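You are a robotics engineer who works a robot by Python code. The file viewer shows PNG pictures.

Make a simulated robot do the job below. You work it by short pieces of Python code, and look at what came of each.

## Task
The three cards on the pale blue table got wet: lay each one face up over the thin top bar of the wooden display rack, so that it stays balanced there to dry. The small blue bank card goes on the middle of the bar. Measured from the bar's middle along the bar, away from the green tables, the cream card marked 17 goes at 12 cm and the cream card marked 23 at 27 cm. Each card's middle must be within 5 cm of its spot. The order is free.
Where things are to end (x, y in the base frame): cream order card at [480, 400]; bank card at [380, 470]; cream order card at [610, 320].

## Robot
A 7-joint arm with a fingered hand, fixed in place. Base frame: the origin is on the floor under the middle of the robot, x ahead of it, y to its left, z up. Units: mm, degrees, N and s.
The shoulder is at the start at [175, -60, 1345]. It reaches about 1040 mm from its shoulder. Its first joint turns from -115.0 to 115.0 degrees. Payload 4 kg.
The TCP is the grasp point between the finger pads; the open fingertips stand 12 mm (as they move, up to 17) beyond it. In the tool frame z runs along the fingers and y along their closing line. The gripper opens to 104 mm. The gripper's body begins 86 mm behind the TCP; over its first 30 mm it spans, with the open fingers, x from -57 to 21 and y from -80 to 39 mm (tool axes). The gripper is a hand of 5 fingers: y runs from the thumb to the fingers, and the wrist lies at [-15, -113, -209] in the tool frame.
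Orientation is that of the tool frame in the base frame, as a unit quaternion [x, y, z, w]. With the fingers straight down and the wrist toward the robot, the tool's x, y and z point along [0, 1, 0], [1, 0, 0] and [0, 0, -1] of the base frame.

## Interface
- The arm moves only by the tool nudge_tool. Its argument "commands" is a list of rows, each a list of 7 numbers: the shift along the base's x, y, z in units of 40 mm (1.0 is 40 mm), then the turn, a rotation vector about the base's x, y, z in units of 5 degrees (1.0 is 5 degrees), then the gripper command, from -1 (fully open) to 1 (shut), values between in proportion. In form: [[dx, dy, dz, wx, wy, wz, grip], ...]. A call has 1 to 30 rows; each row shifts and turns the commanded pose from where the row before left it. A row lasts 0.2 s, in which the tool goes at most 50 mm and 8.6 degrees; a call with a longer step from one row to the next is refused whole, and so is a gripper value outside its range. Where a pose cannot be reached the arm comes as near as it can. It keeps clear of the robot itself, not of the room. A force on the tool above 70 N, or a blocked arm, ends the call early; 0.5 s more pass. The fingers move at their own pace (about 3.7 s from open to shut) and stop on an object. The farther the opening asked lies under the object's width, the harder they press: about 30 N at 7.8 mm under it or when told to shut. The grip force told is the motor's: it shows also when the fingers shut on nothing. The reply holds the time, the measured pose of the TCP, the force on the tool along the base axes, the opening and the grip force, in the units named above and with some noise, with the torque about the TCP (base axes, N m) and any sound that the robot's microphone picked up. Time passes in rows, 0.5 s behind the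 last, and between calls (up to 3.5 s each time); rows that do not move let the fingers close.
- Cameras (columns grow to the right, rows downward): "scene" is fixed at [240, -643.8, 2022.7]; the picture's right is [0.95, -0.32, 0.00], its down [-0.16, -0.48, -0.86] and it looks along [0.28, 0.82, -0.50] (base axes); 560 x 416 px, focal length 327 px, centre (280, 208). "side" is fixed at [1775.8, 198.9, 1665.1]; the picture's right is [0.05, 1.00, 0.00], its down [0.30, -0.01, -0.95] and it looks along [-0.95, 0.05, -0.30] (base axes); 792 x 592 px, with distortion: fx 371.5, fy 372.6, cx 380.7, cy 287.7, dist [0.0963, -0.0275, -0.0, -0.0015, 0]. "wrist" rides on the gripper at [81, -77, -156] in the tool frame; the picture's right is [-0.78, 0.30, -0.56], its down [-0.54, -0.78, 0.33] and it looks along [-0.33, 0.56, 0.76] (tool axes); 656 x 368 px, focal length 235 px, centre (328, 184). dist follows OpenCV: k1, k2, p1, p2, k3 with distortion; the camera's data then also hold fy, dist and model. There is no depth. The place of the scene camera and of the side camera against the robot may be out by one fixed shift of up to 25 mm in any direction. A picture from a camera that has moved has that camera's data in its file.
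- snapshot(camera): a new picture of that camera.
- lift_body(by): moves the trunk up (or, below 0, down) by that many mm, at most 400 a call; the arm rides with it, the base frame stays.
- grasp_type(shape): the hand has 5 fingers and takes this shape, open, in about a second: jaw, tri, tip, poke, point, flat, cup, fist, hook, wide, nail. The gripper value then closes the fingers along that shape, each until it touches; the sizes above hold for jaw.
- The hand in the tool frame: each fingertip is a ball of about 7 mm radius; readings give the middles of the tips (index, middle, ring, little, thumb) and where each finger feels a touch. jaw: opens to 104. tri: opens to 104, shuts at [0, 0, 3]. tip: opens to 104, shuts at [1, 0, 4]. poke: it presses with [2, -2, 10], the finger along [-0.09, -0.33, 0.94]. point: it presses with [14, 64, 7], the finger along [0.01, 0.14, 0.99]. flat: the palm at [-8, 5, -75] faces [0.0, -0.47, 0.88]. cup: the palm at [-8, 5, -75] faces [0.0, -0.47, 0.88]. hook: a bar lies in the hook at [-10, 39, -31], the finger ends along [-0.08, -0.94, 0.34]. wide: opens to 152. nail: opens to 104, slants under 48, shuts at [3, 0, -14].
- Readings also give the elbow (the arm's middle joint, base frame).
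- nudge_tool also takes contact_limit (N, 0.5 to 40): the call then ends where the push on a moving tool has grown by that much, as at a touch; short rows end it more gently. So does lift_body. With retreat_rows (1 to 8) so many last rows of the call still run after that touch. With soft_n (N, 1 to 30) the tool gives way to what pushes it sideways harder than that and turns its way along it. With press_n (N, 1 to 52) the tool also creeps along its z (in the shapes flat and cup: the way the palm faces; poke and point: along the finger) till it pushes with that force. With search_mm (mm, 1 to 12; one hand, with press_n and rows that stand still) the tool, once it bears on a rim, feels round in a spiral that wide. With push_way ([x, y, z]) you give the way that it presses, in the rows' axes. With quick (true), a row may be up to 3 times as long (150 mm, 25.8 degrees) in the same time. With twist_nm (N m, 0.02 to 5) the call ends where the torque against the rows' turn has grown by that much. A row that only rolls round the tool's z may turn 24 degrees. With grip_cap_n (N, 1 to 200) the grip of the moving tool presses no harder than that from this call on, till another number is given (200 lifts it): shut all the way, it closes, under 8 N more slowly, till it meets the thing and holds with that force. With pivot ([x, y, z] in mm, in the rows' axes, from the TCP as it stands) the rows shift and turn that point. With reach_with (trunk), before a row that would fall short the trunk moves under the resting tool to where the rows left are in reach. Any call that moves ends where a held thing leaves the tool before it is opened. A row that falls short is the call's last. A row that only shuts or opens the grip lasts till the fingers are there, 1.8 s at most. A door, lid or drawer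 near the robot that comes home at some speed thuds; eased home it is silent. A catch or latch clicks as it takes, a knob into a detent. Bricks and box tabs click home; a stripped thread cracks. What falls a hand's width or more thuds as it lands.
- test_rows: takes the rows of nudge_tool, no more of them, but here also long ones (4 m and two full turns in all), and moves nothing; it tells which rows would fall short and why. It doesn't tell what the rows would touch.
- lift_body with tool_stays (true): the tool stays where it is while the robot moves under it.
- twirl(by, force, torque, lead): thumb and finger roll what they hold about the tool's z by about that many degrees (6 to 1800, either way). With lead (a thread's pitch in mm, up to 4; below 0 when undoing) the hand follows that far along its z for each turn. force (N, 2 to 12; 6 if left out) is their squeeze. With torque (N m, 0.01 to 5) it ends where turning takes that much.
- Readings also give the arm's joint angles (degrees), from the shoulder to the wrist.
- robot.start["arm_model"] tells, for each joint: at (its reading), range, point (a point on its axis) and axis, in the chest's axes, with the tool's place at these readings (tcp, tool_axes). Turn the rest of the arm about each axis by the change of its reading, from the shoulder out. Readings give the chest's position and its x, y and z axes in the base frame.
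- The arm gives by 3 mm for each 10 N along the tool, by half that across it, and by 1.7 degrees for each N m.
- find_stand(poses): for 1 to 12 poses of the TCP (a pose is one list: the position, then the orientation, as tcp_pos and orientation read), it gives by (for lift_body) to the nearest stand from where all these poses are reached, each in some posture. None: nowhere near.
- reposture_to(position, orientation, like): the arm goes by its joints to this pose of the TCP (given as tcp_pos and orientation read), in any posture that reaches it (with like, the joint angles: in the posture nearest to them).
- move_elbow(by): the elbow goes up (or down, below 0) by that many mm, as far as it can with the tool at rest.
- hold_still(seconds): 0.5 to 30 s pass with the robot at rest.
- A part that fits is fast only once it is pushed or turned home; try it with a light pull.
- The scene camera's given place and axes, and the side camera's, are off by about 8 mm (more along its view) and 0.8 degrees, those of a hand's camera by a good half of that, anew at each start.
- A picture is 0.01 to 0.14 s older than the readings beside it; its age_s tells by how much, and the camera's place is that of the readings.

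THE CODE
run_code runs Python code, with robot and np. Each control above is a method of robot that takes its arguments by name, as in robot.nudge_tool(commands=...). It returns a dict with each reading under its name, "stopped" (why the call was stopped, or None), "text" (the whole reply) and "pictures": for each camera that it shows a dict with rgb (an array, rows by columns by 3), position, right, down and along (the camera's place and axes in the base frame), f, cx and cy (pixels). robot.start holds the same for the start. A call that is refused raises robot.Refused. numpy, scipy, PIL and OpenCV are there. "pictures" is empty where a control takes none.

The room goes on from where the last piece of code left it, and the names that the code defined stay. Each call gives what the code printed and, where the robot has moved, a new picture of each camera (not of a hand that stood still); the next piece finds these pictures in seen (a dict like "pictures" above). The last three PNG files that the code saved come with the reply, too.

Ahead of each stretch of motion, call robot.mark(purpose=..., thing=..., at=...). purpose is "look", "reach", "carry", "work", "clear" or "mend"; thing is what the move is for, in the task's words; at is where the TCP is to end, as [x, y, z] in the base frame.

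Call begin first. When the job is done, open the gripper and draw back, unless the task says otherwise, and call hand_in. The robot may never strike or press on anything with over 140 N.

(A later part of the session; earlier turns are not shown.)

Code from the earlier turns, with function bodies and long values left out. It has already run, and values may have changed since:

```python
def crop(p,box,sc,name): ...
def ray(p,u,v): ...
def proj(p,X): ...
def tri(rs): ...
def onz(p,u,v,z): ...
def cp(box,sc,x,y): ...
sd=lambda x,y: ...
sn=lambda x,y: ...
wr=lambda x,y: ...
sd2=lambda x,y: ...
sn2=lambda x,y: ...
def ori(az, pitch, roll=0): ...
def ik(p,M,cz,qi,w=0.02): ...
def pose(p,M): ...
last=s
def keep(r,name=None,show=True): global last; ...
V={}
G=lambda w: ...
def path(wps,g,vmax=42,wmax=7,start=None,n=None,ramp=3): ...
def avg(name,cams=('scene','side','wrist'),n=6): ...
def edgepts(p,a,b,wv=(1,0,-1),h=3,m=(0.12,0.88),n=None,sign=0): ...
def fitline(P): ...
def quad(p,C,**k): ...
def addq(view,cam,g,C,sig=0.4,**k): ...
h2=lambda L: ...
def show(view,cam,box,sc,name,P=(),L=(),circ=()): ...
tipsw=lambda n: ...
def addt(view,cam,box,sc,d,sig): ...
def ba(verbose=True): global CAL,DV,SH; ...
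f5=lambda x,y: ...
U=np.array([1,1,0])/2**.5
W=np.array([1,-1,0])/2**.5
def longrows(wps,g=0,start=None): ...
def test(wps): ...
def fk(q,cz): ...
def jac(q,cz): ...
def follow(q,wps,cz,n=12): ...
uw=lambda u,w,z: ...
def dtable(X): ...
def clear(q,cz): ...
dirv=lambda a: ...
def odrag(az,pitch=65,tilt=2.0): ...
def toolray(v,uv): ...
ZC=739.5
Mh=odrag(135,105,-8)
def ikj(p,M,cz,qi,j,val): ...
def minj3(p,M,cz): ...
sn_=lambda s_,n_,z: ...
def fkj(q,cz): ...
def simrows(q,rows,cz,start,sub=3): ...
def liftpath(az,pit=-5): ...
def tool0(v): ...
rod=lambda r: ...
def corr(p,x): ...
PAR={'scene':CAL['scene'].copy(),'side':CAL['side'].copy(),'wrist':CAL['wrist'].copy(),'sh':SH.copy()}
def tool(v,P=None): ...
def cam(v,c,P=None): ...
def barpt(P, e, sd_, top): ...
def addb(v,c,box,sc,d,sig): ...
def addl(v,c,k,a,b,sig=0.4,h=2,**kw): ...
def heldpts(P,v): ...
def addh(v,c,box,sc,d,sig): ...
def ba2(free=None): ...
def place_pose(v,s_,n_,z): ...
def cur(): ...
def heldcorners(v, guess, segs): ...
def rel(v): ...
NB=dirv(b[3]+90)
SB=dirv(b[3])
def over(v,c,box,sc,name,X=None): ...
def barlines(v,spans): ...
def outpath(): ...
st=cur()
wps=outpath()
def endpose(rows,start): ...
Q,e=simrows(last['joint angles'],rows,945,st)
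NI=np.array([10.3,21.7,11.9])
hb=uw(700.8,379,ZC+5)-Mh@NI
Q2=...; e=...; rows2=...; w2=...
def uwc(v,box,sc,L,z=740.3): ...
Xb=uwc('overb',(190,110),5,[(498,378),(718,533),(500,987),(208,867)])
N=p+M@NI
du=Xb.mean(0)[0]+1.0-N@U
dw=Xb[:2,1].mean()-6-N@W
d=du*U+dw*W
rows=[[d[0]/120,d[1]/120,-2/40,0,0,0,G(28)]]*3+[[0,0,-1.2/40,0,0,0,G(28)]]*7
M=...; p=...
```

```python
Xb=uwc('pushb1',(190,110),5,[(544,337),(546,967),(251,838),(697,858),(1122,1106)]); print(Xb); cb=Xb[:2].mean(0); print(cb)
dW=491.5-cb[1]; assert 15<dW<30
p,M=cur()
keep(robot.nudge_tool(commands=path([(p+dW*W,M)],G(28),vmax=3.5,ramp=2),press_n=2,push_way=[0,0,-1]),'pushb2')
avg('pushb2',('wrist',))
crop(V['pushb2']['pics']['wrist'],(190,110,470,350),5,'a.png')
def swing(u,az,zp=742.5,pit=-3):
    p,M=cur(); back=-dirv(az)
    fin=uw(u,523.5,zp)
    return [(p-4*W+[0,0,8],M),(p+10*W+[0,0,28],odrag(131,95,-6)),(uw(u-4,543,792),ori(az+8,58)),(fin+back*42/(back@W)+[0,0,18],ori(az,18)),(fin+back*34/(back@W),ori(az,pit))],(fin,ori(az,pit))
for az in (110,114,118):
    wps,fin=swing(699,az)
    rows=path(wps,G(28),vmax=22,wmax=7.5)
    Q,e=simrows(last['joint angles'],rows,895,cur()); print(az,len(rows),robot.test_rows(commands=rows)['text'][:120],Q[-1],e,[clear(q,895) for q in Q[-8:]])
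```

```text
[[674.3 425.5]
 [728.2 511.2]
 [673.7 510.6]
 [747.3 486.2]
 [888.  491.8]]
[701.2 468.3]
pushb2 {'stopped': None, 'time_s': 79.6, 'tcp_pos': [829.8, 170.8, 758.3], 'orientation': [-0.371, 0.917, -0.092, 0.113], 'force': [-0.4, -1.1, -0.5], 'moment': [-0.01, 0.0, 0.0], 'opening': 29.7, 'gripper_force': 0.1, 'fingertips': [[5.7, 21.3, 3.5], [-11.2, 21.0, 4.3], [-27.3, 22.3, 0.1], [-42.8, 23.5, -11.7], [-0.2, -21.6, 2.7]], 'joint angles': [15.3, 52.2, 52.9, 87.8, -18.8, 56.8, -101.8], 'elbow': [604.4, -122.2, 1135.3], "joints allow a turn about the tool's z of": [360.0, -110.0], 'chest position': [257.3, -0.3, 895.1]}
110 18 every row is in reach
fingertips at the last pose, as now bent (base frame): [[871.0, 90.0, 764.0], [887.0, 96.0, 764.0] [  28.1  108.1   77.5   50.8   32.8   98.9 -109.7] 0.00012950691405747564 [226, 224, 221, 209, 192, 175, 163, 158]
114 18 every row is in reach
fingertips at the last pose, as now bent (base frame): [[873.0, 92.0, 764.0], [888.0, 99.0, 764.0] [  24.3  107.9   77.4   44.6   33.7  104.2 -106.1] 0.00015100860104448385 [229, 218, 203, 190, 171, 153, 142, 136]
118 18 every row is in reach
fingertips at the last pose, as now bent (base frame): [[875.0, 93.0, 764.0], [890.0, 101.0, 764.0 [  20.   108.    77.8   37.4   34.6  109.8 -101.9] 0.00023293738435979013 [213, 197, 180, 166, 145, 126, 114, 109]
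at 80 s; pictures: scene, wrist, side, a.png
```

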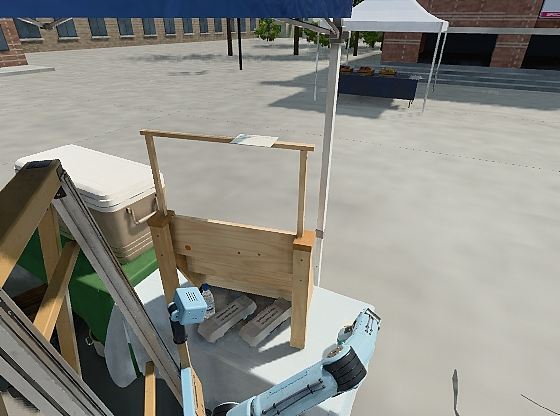

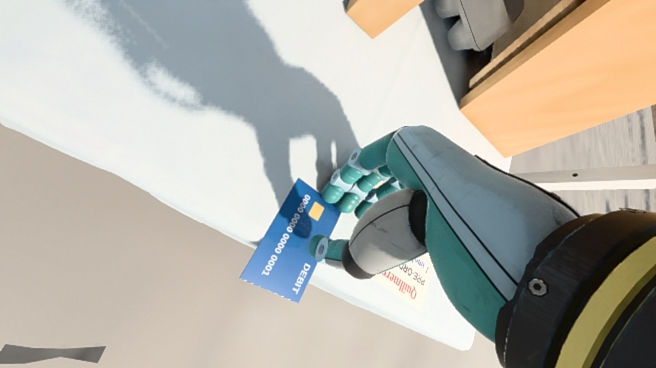

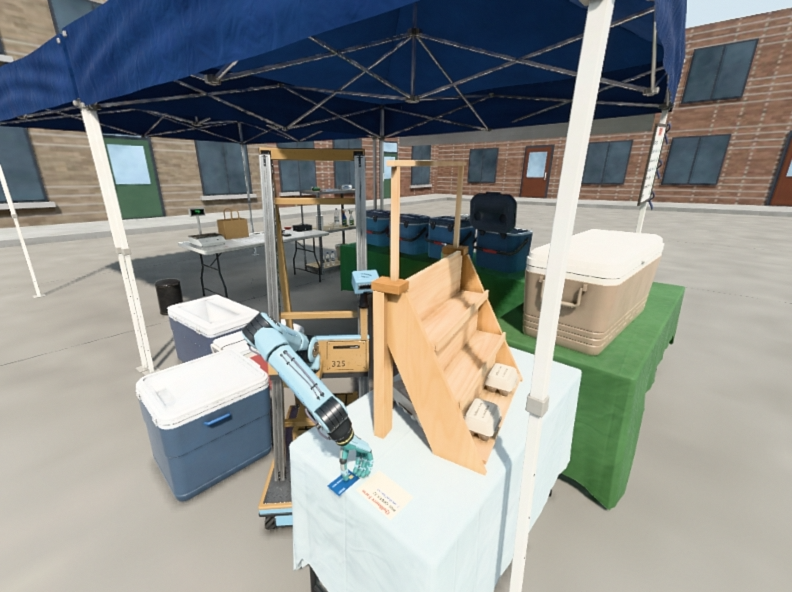

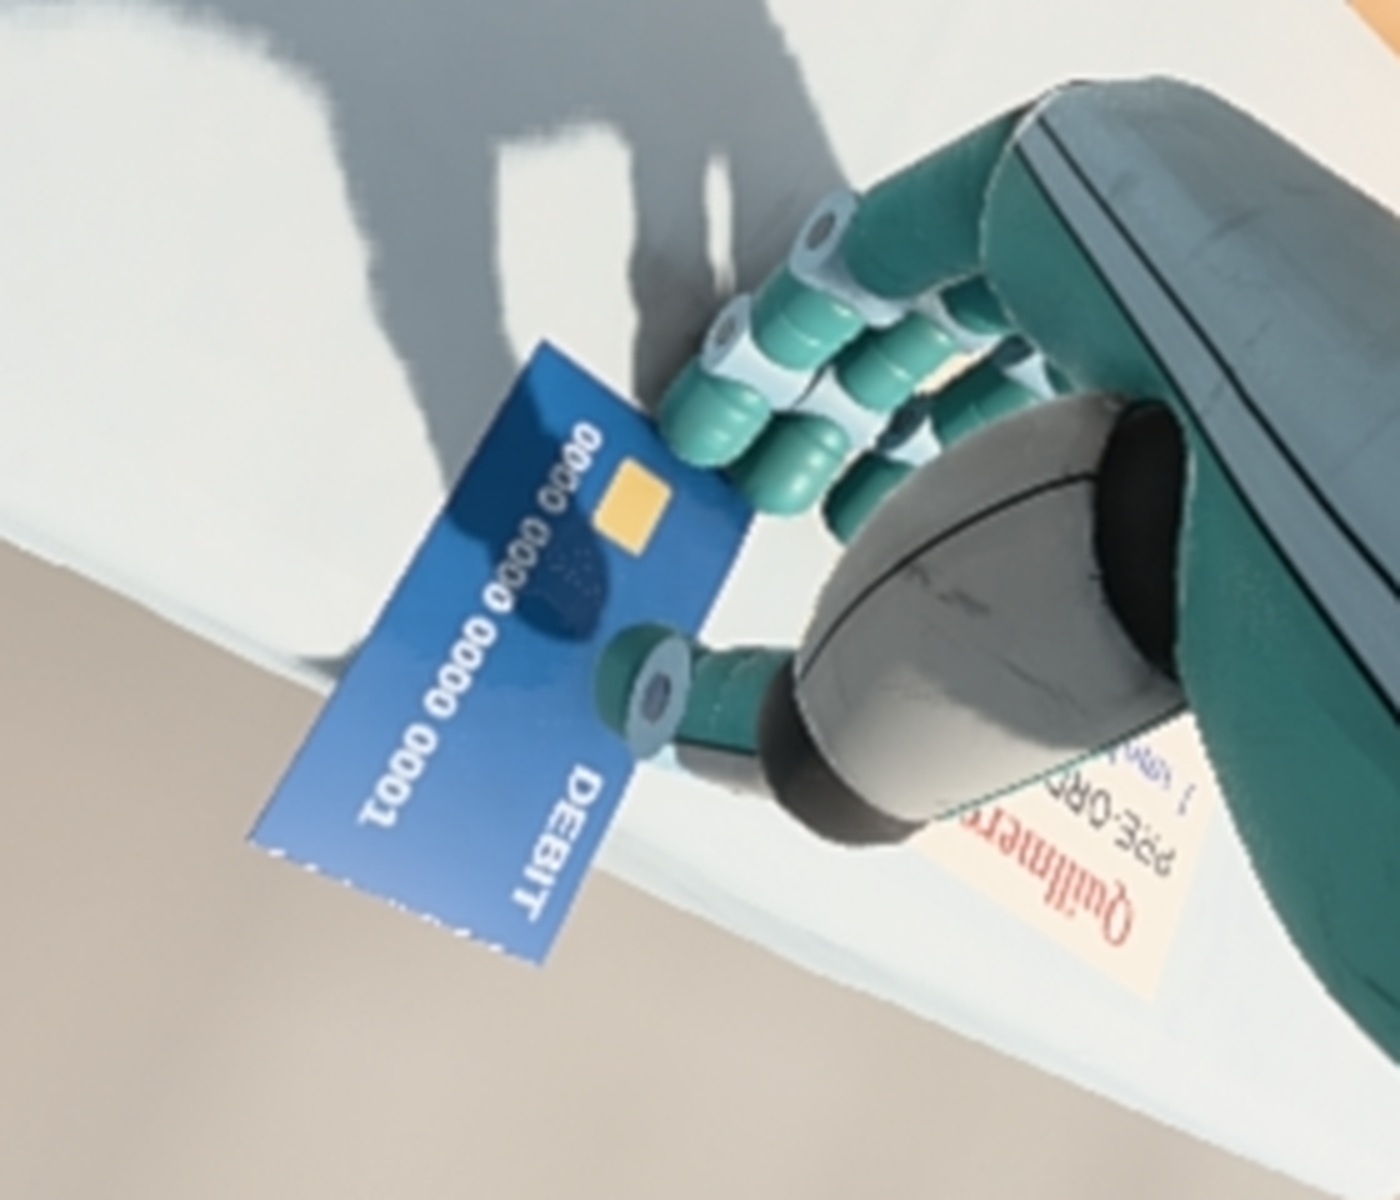

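```python
Xb=uwc('pushb2',(190,110),5,[(543,338),(543,969),(246,839)]); print(Xb,Xb[:2].mean(0))
def swing(u,az,zp=742.5,pit=-3,w=523.5):
    p,M=cur(); back=-dirv(az)
    fin=uw(u,w,zp)
    return [(p-4*W+[0,0,8],M),(p+10*W+[0,0,28],odrag(131,95,-6)),(uw(u-4,543,792),ori(az+8,58)),(fin+back*42/(back@W)+[0,0,18],ori(az,18,-1)),(fin+back*34/(back@W),ori(az,pit,-2))],(fin,ori(az,pit,-2))
wps,fin=swing(Xb[:2,0].mean()-3,113)
rows=path(wps,G(28),vmax=22,wmax=7.5)
t=robot.test_rows(commands=rows)['text']; assert 'every row' in t
robot.mark(purpose='reach',thing='blue bank card',at=[float(x) for x in fin[0]])
keep(robot.nudge_tool(commands=rows),'preb')
avg('preb',('wrist',))
print(wps[-1][0],cur()[0])
crop(V['preb']['pics']['wrist'],(170,110,450,310),5,'a.png')
```

```text
[[673.1 448.7]
 [726.7 534.5]
 [672.1 533.9]] [699.9 491.6]
preb {'stopped': None, 'time_s': 83.8, 'tcp_pos': [877.2, 90.5, 742.0], 'orientation': [-0.147, 0.675, 0.71, -0.132], 'force': [0.5, 0.2, -0.3], 'moment': [-0.01, -0.01, -0.03], 'opening': 29.7, 'gripper_force': 0.1, 'fingertips': [[5.7, 21.3, 3.5], [-11.2, 21.0, 4.3], [-27.3, 22.3, 0.1], [-42.8, 23.5, -11.7], [-0.2, -21.6, 2.7]], 'joint angles': [25.6, 107.4, 77.3, 46.9, 32.9, 103.2, -108.8], 'elbow': [636.2, -196.1, 760.4], "joints allow a turn about the tool's z of": [230.0, -10.0], 'chest position': [257.3, -0.6, 895.1]}
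[877.3  88.8 742.5] [877.3  89.5 742.1]
at 84 s; pictures: scene, wrist, side, a.png
```

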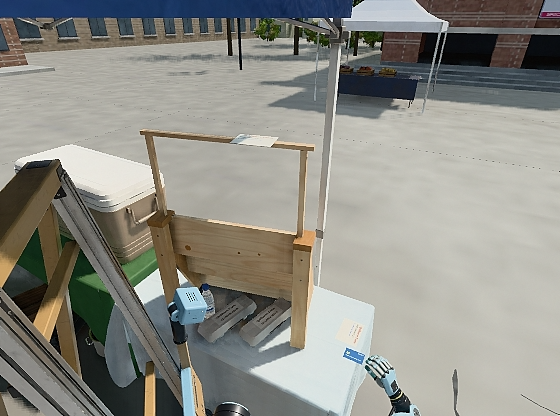

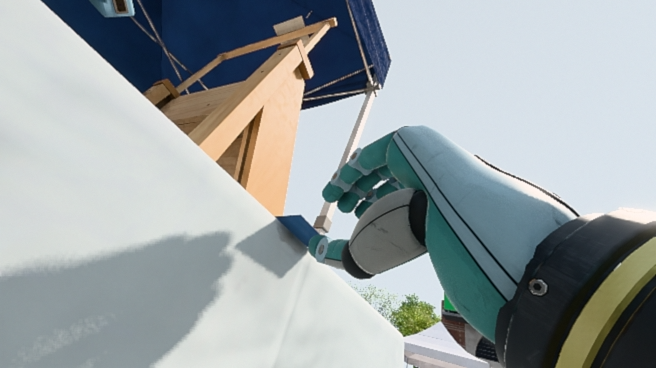

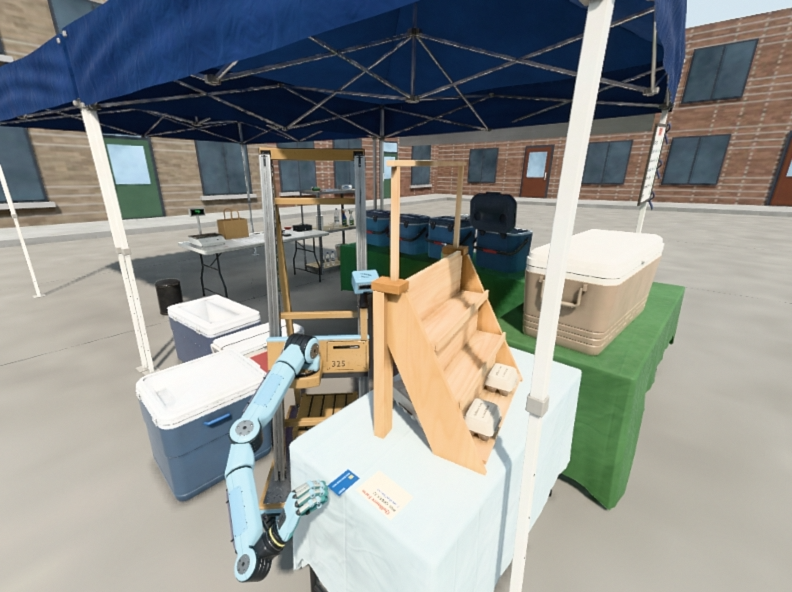

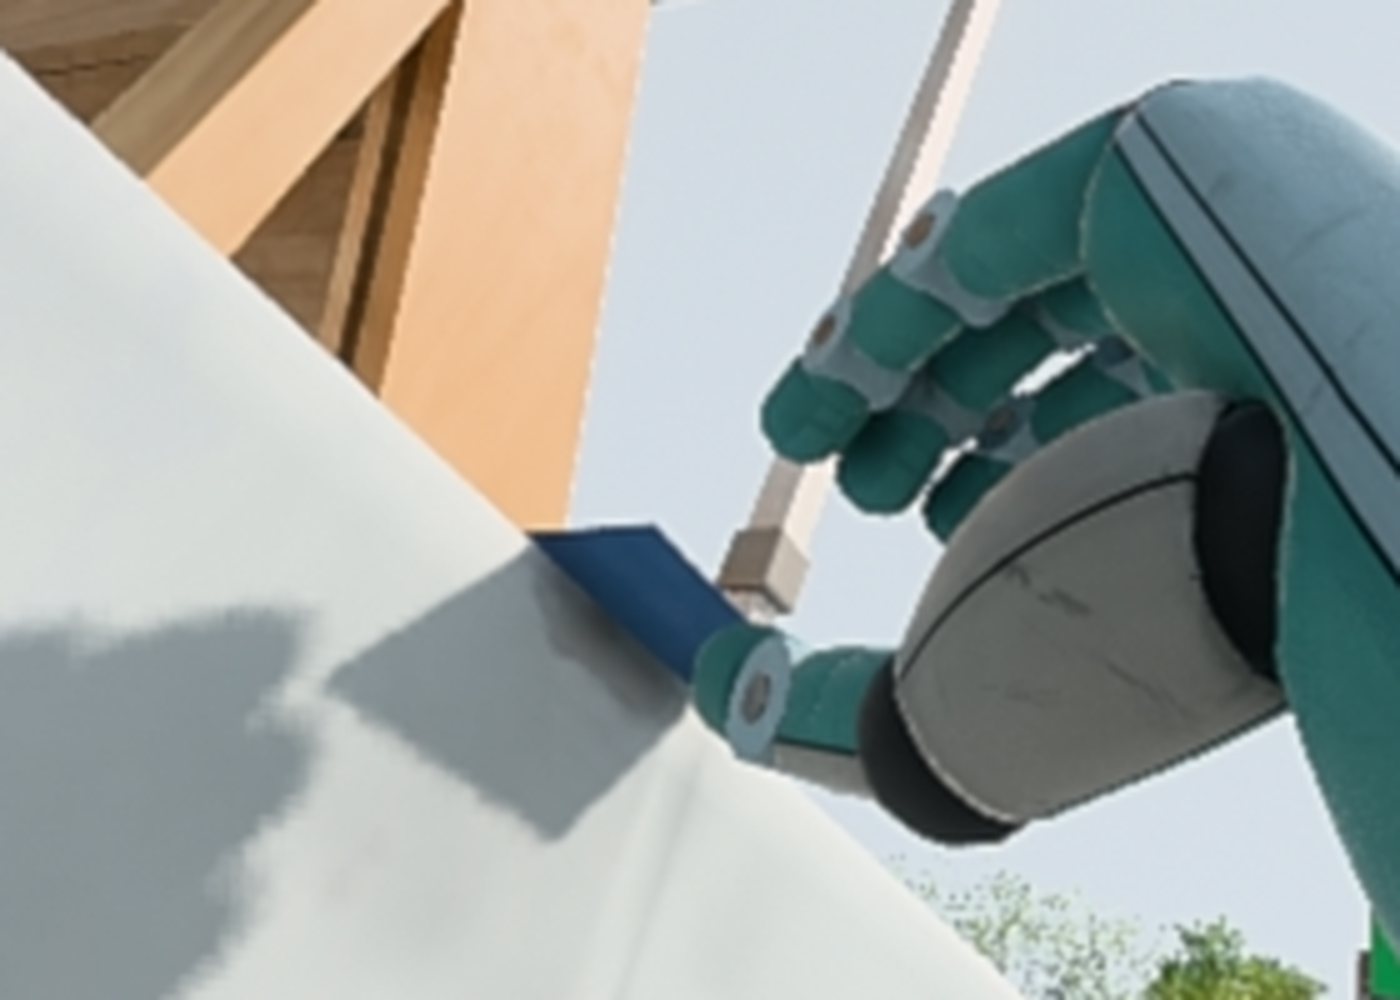

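```python
X=uwc('preb',(170,110),5,[(655,524),(525,533)]); print(X)
if np.abs(X[0]-Xb[2]).max()<4:
    rows=path([fin],G(28),vmax=11,ramp=2,start=((wps[-1][0]+cur()[0])/2,wps[-1][1]))
    keep(robot.nudge_tool(commands=rows),'inb')
    p,M=cur(); print(p@U,p@W,p[2])
    if not last['stopped'] and 'touch' not in last:
        keep(robot.nudge_tool(commands=[[0,0,0,0,0,0,1]]*2,grip_cap_n=10),'gripb')
        avg('gripb')
        crop(V['gripb']['pics']['wrist'],(170,110,450,310),5,'a.png')
        show('gripb','side',(280,440,410,550),8,'b.png')
```

```text
[[673.4 533.4]
 [673.4 502.1]]
inb {'stopped': None, 'time_s': 85.2, 'tcp_pos': [862.8, 122.6, 744.0], 'orientation': [-0.148, 0.676, 0.71, -0.132], 'force': [1.9, -2.2, -0.4], 'moment': [-0.04, -0.06, 0.02], 'opening': 29.6, 'gripper_force': 0.1, 'fingertips': [[5.7, 21.3, 3.5], [-11.2, 21.0, 4.3], [-27.3, 22.3, 0.1], [-42.8, 23.5, -11.7], [-0.2, -21.6, 2.7]], 'touch': [None, None, None, None, [3.5, -25.8, 11.9]], 'joint angles': [26.0, 107.3, 76.9, 53.2, 32.4, 98.3, -112.2], 'elbow': [634.9, -201.9, 758.6], "joints allow a turn about the tool's z of": [230.0, -20.0], 'chest position': [257.4, -0.6, 895.1]}
696.4360873663502 523.7107861310533 744.1396942405961
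at 85 s; pictures: scene, wrist, side
```

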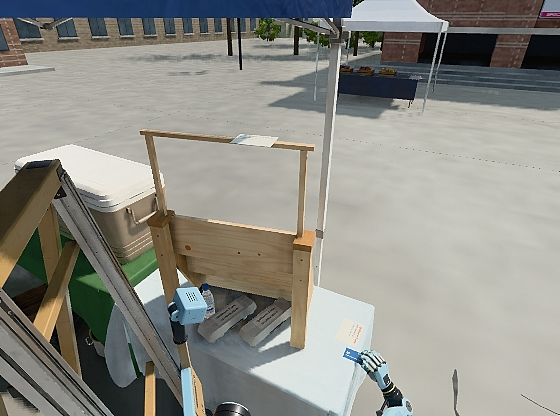

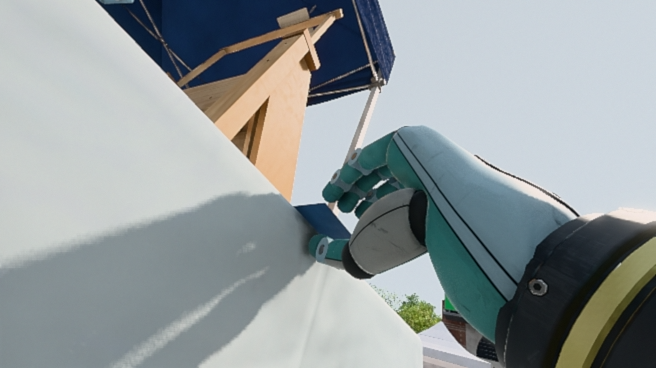

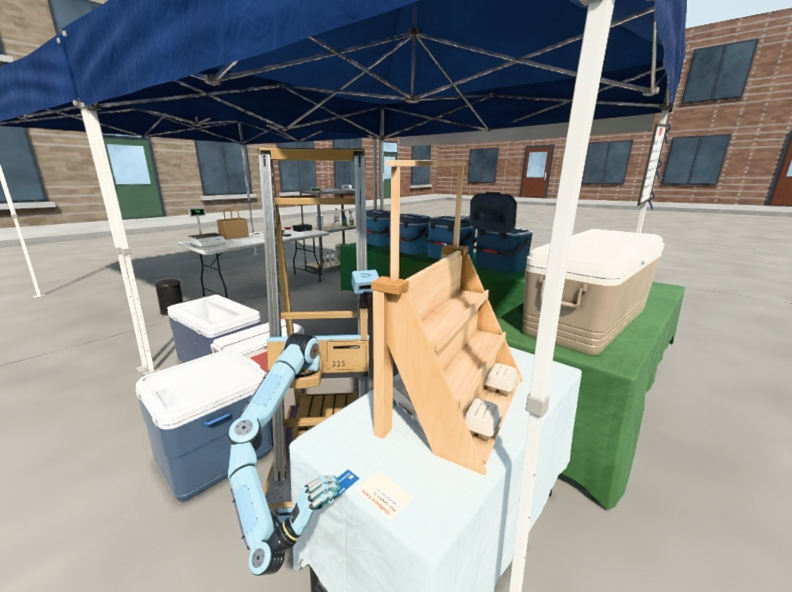

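```python
d=(1.7*W+np.array([0,0,-0.8]))/40
keep(robot.nudge_tool(commands=[[*map(float,d),0,0,0,1]]+[[0,0,0,0,0,0,1]]*8,grip_cap_n=10),'gripb')
avg('gripb')
crop(V['gripb']['pics']['wrist'],(250,160,390,280),9,'a.png')
show('gripb','side',(300,455,380,520),14,'b.png')
```

```text
gripb {'stopped': None, 'time_s': 87.6, 'tcp_pos': [864.5, 122.6, 743.7], 'orientation': [-0.147, 0.676, 0.71, -0.132], 'force': [-0.3, 0.1, 0.0], 'mean force': [0.11, -0.03, 0.05], 'moment': [0.02, 0.0, 0.01], 'opening': 0.1, 'gripper_force': 10.7, 'fingertips': [[5.7, 6.6, 4.2], [-10.0, 3.6, 4.7], [-27.8, 1.7, 0.2], [-41.0, 1.4, -12.7], [1.1, -4.8, 2.8]], 'touch': [[7.5, 2.3, 2.3], [-9.2, -1.1, 3.7], [-26.1, -4.2, -0.5], None, [-0.3, 0.5, 3.4]], 'joint angles': [25.8, 107.4, 77.0, 52.6, 32.4, 98.6, -112.0], 'elbow': [634.8, -199.6, 761.0], "joints allow a turn about the tool's z of": [230.0, -20.0], 'chest position': [257.3, -0.5, 895.1]}
at 88 s; pictures: scene, wrist, side, a.png, b.png
```

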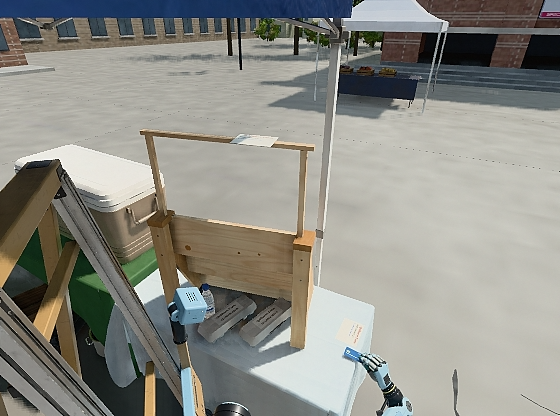

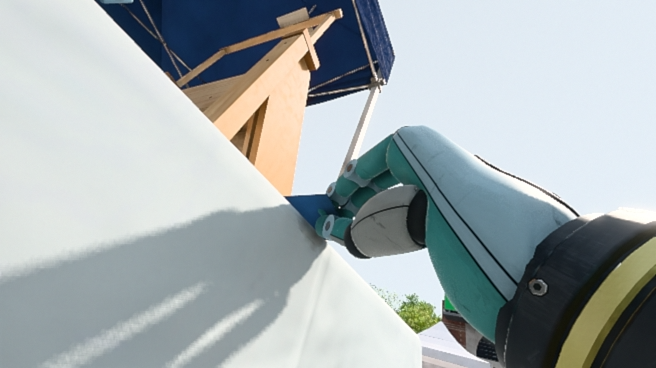

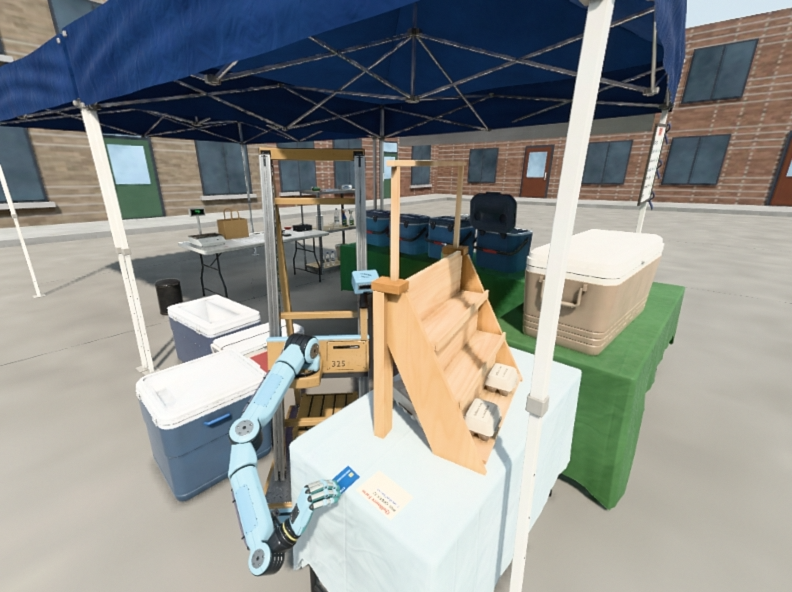

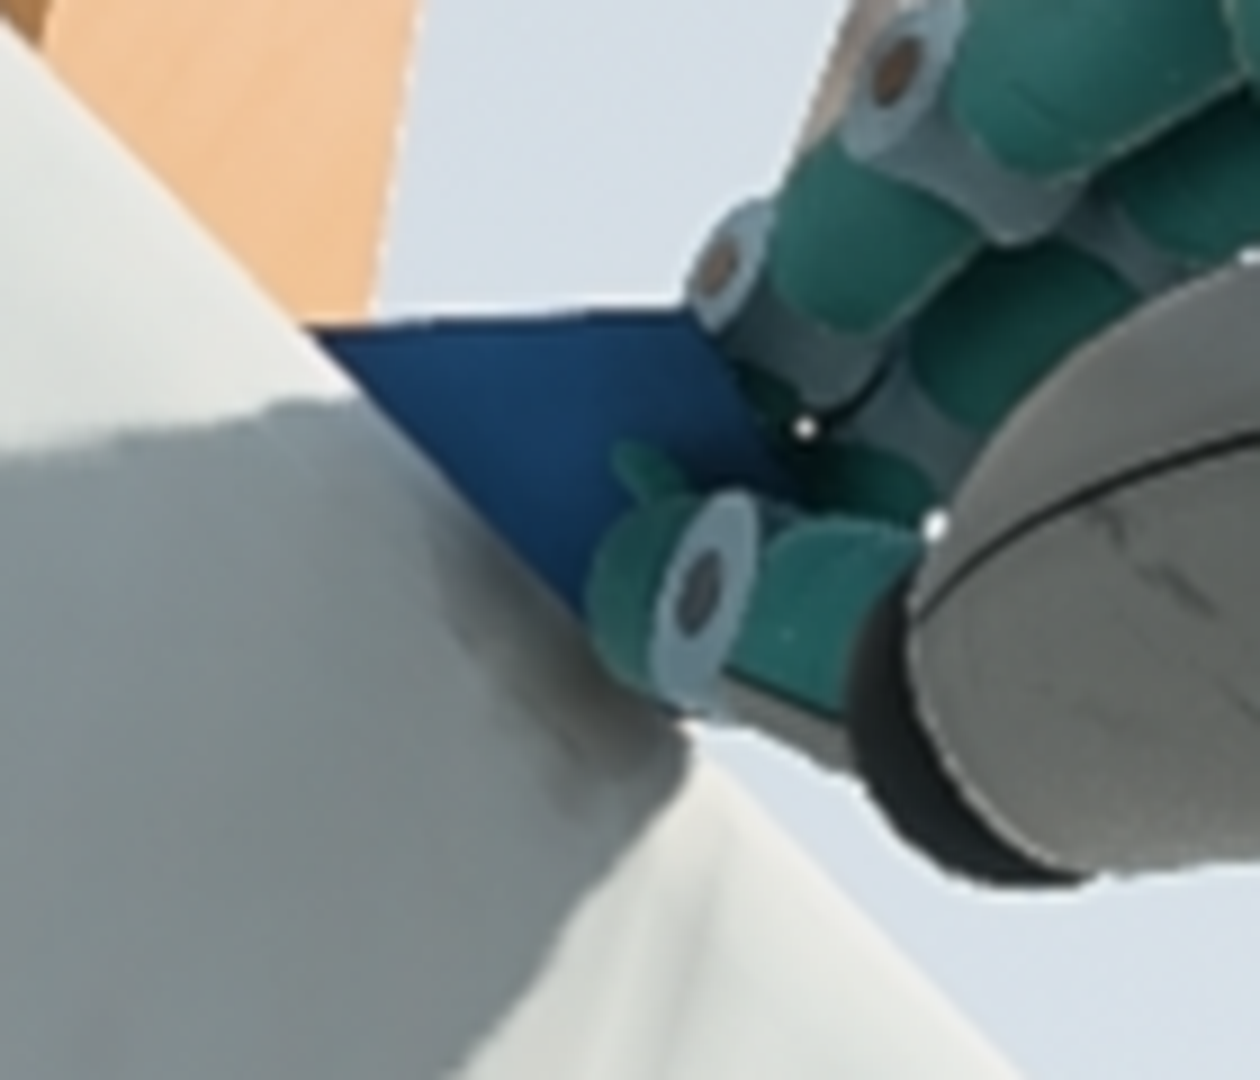

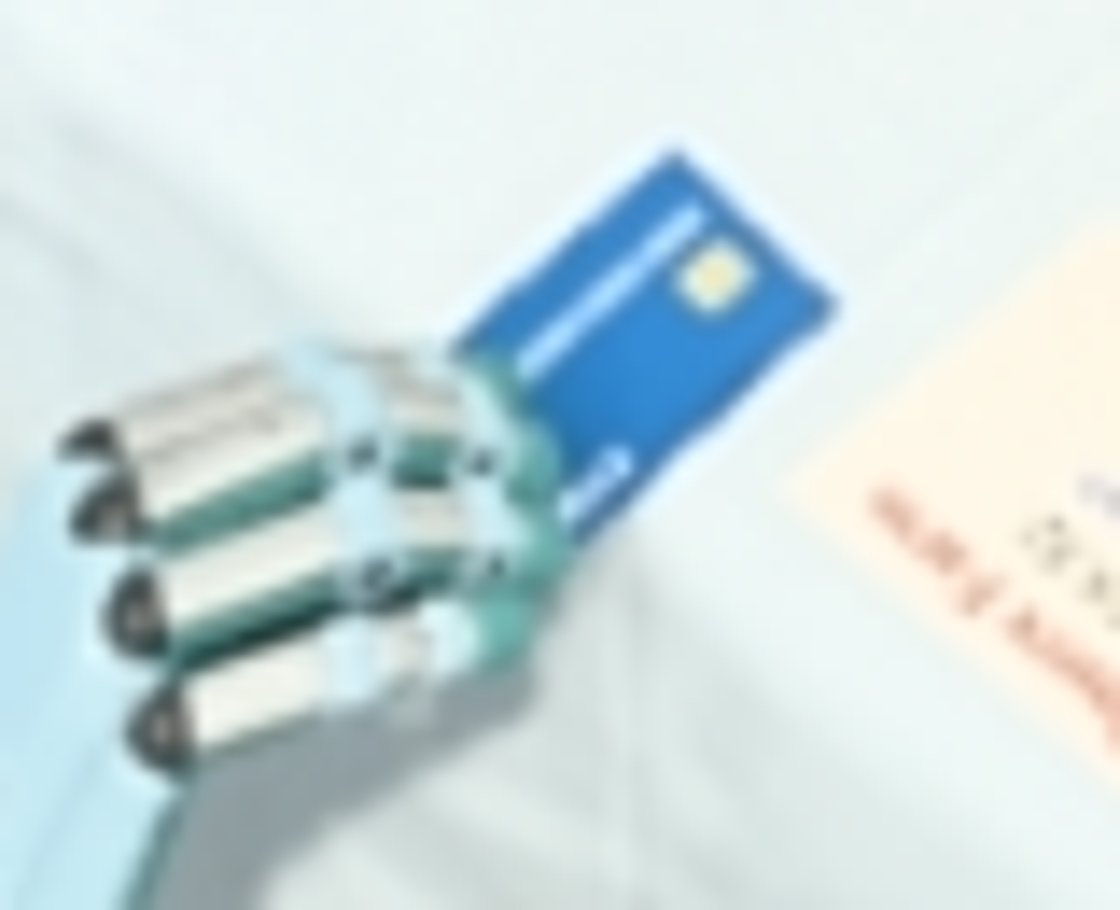

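```python
st=cur();p,M=st
PAR['h_b']=np.array([12,4,32,-6,22,10.]); fin_b=[place_pose('b',430,560,1700),place_pose('b',300,560,1705),place_pose('b',185,560,1705),place_pose('b',62,600,1692),place_pose('b',62,607,1672)]; del PAR['h_b']
for x1,y1,a1 in ((830,100,70),(810,70,70),(830,100,60),(830,100,80)):
  for x2,a2 in ((785,59),(785,50),(750,50),(800,65)):
        wps=[(p+[0,0,22]+2*W,M),(p+[0,0,90],ori(106,-2,-2)),((x1,y1,1050),ori(a1,0,-4)),((x2,85,1360),ori(a2,2,-6)),(sn_(520,485,1620),ori(38,3,-9))]
        rows=path(wps,1,vmax=40,wmax=6,ramp=5); rows2=path(fin_b,1,start=wps[-1])
        Q,e=simrows(last['joint angles'],rows+rows2,895,st)
        print(x1,y1,a1,x2,a2,len(rows),Q[len(rows)-1],Q[-1],'len',np.abs(np.diff(Q,axis=0)).sum().round(),'maxstep',np.abs(np.diff(Q,axis=0)).max().round(),'J3max',Q[:,2].max().round(),'J4min',Q[:,3].min().round(),round(e,1),min(clear(q,895) for q in Q[:20]),robot.test_rows(commands=rows)['text'][:12],robot.test_rows(commands=longrows(wps+fin_b))['text'][:60].replace('\n',' '))
```

```text
830 100 70 785 59 28 [  47.3   44.5  142.9   72.8   74.8  -25.9 -143.9] [  41.2  -10.   122.3   44.6   97.2  -37.7 -127.2] len 778.0 maxstep 10.0 J3max 143.0 J4min 37.0 0.0 142 every row is every row is in reach fingertips at the last pose, as now be
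830 100 70 785 50 28 [  40.8   47.8  146.8   72.8   70.3  -31.9 -147.8] [  35.2  -12.5  109.4   44.6  104.9  -34.8 -128.2] len 874.0 maxstep 18.0 J3max 147.0 J4min 37.0 0.0 142 every row is every row is in reach fingertips at the last pose, as now be
830 100 70 750 50 27 [  43.5   46.4  145.2   72.8   72.2  -29.4 -146.2] [  37.5  -11.3  114.9   44.6  101.2  -36.1 -127.7] len 893.0 maxstep 14.0 J3max 147.0 J4min 37.0 0.0 142 every row is every row is in reach fingertips at the last pose, as now be
830 100 70 800 65 28 [  64.    35.   134.5   72.8   87.1  -10.1 -135.8] [  54.6   -7.8  143.5   44.6   89.2  -41.1 -126.9] len 788.0 maxstep 9.0 J3max 147.0 J4min 37.0 0.0 142 every row is every row is in reach fingertips at the last pose, as now be
810 70 70 785 59 27 [  46.5   44.9  143.4   72.8   74.2  -26.6 -144.4] [  40.4  -10.3  120.8   44.6   98.   -37.4 -127.3] len 797.0 maxstep 11.0 J3max 143.0 J4min 37.0 0.0 142 every row is every row is in reach fingertips at the last pose, as now be
810 70 70 785 50 27 [  40.6   47.9  147.    72.8   70.2  -32.1 -148. ] [  35.   -12.6  108.8   44.6  105.3  -34.6 -128.3] len 891.0 maxstep 18.0 J3max 147.0 J4min 37.0 0.0 142 every row is every row is in reach fingertips at the last pose, as now be
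810 70 70 750 50 27 [  43.    46.7  145.5   72.8   71.8  -30.  -146.5] [  37.   -11.5  113.8   44.6  102.   -35.9 -127.7] len 912.0 maxstep 15.0 J3max 147.0 J4min 37.0 0.0 142 every row is every row is in reach fingertips at the last pose, as now be
810 70 70 800 65 28 [  62.4   36.   135.2   72.8   85.7  -11.6 -136.3] [  54.3   -7.8  143.1   44.6   89.3  -41.1 -126.9] len 789.0 maxstep 9.0 J3max 147.0 J4min 37.0 0.0 142 every row is every row is in reach fingertips at the last pose, as now be
830 100 60 785 59 29 [  43.9   46.3  145.    72.8   72.4  -29.1 -145.9] [  37.8  -11.2  115.6   44.6  100.8  -36.3 -127.6] len 911.0 maxstep 13.0 J3max 145.0 J4min 37.0 0.0 142 every row is every row is in reach fingertips at the last pose, as now be
830 100 60 785 50 29 [  40.8   47.8  146.8   72.8   70.3  -31.9 -147.8] [  35.2  -12.5  109.4   44.6  104.9  -34.8 -128.2] len 913.0 maxstep 18.0 J3max 147.0 J4min 37.0 0.0 142 every row is every row is in reach fingertips at the last pose, as now be
830 100 60 750 50 29 [  43.5   46.4  145.2   72.8   72.2  -29.4 -146.2] [  37.5  -11.3  114.9   44.6  101.2  -36.1 -127.7] len 925.0 maxstep 14.0 J3max 147.0 J4min 37.0 0.0 142 every row is every row is in reach fingertips at the last pose, as now be
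830 100 60 800 65 29 [  61.2   36.6  135.7   72.8   84.8  -12.7 -136.7] [  53.6   -7.9  142.    44.6   89.6  -40.9 -126.9] len 877.0 maxstep 14.0 J3max 146.0 J4min 37.0 0.0 142 every row is every row is in reach fingertips at the last pose, as now be
830 100 80 785 59 27 [  47.9   44.2  142.5   72.8   75.2  -25.3 -143.5] [  41.8   -9.9  123.5   44.6   96.7  -37.9 -127.2] len 756.0 maxstep 10.0 J3max 143.0 J4min 37.0 0.0 142 every row is every row is in reach fingertips at the last pose, as now be
830 100 80 785 50 27 [  40.8   47.8  146.8   72.8   70.3  -31.9 -147.8] [  35.2  -12.5  109.4   44.6  104.9  -34.8 -128.2] len 867.0 maxstep 18.0 J3max 147.0 J4min 37.0 0.0 142 every row is every row is in reach fingertips at the last pose, as now be
830 100 80 750 50 27 [  43.5   46.4  145.2   72.8   72.2  -29.4 -146.2] [  37.5  -11.3  114.9   44.6  101.3  -36.1 -127.7] len 889.0 maxstep 14.0 J3max 147.0 J4min 37.0 0.0 142 every row is every row is in reach fingertips at the last pose, as now be
830 100 80 800 65 27 [  64.3   34.8  134.4   72.8   87.4   -9.8 -135.7] [  54.6   -7.8  143.5   44.6   89.2  -41.1 -126.9] len 752.0 maxstep 8.0 J3max 147.0 J4min 37.0 0.0 142 every row is every row is in reach fingertips at the last pose, as now be
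at 88 s; pictures: scene, wrist, side
```

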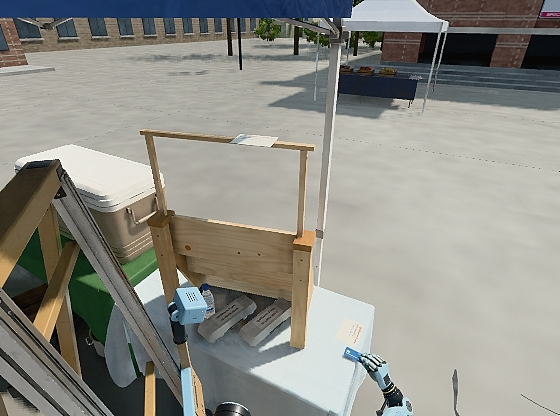

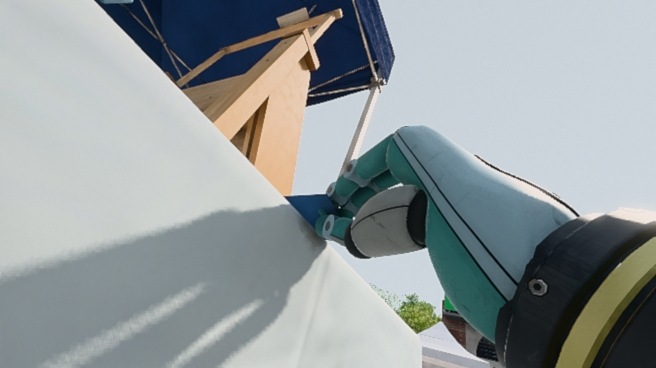

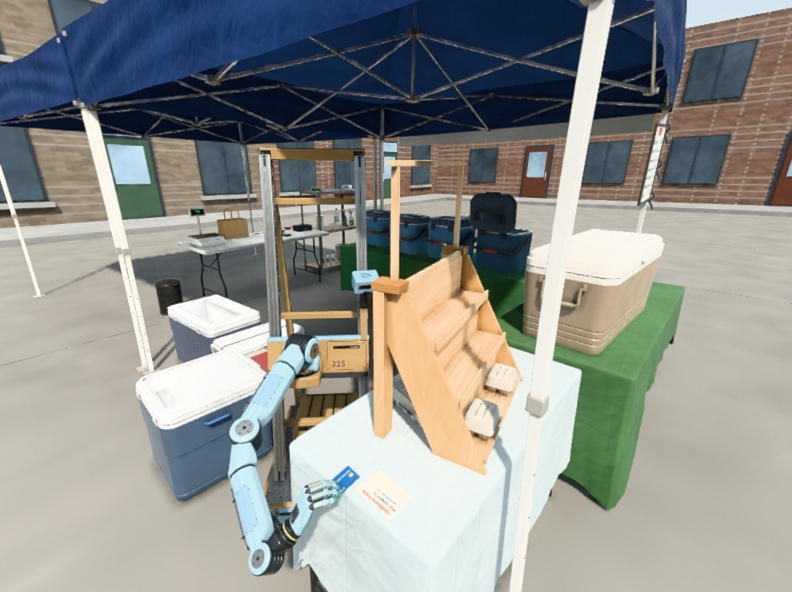

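```python
wps=[(p+[0,0,22]+2*W,M),(p+[0,0,90],ori(106,-2,-2)),((830,100,1050),ori(78,0,-4)),((785,85,1360),ori(60,2,-6)),(sn_(520,485,1620),ori(38,3,-9))]
rows=path(wps,1,vmax=40,wmax=6,ramp=5)
assert 'every row' in robot.test_rows(commands=rows)['text']
robot.mark(purpose='carry',thing='blue bank card',at=[364,447,1672])
keep(robot.nudge_tool(commands=rows),'viab')
avg('viab')
show('viab','wrist',(230,160,390,280),9,'a.png')
show('viab','side',(285,155,375,210),14,'b.png')
show('viab','scene',(318,158,388,200),18,'c.png')
```

```text
viab {'stopped': None, 'time_s': 94.0, 'tcp_pos': [700.7, 122.9, 1619.9], 'orientation': [0.263, 0.674, 0.595, 0.349], 'force': [0.4, -0.6, -0.4], 'moment': [0.01, 0.01, 0.0], 'opening': 0.1, 'gripper_force': 9.8, 'fingertips': [[5.8, 7.9, 3.6], [-9.8, 2.9, 4.2], [-27.0, -0.7, 0.1], [-41.0, 1.4, -12.7], [0.9, -6.1, 2.1]], 'touch': [[8.6, 3.3, 2.9], [-9.6, -2.1, 3.5], [-26.0, -5.6, 0.3], None, [-0.7, -0.6, 2.5]], 'joint angles': [57.4, 38.8, 137.6, 72.8, 81.8, -15.9, -138.3], 'elbow': [408.6, -249.2, 1246.3], "joints allow a turn about the tool's z of": [0.0, 0.0], 'chest position': [257.0, -0.6, 895.3]}
at 94 s; pictures: scene, wrist, side, a.png, b.png, c.png
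```

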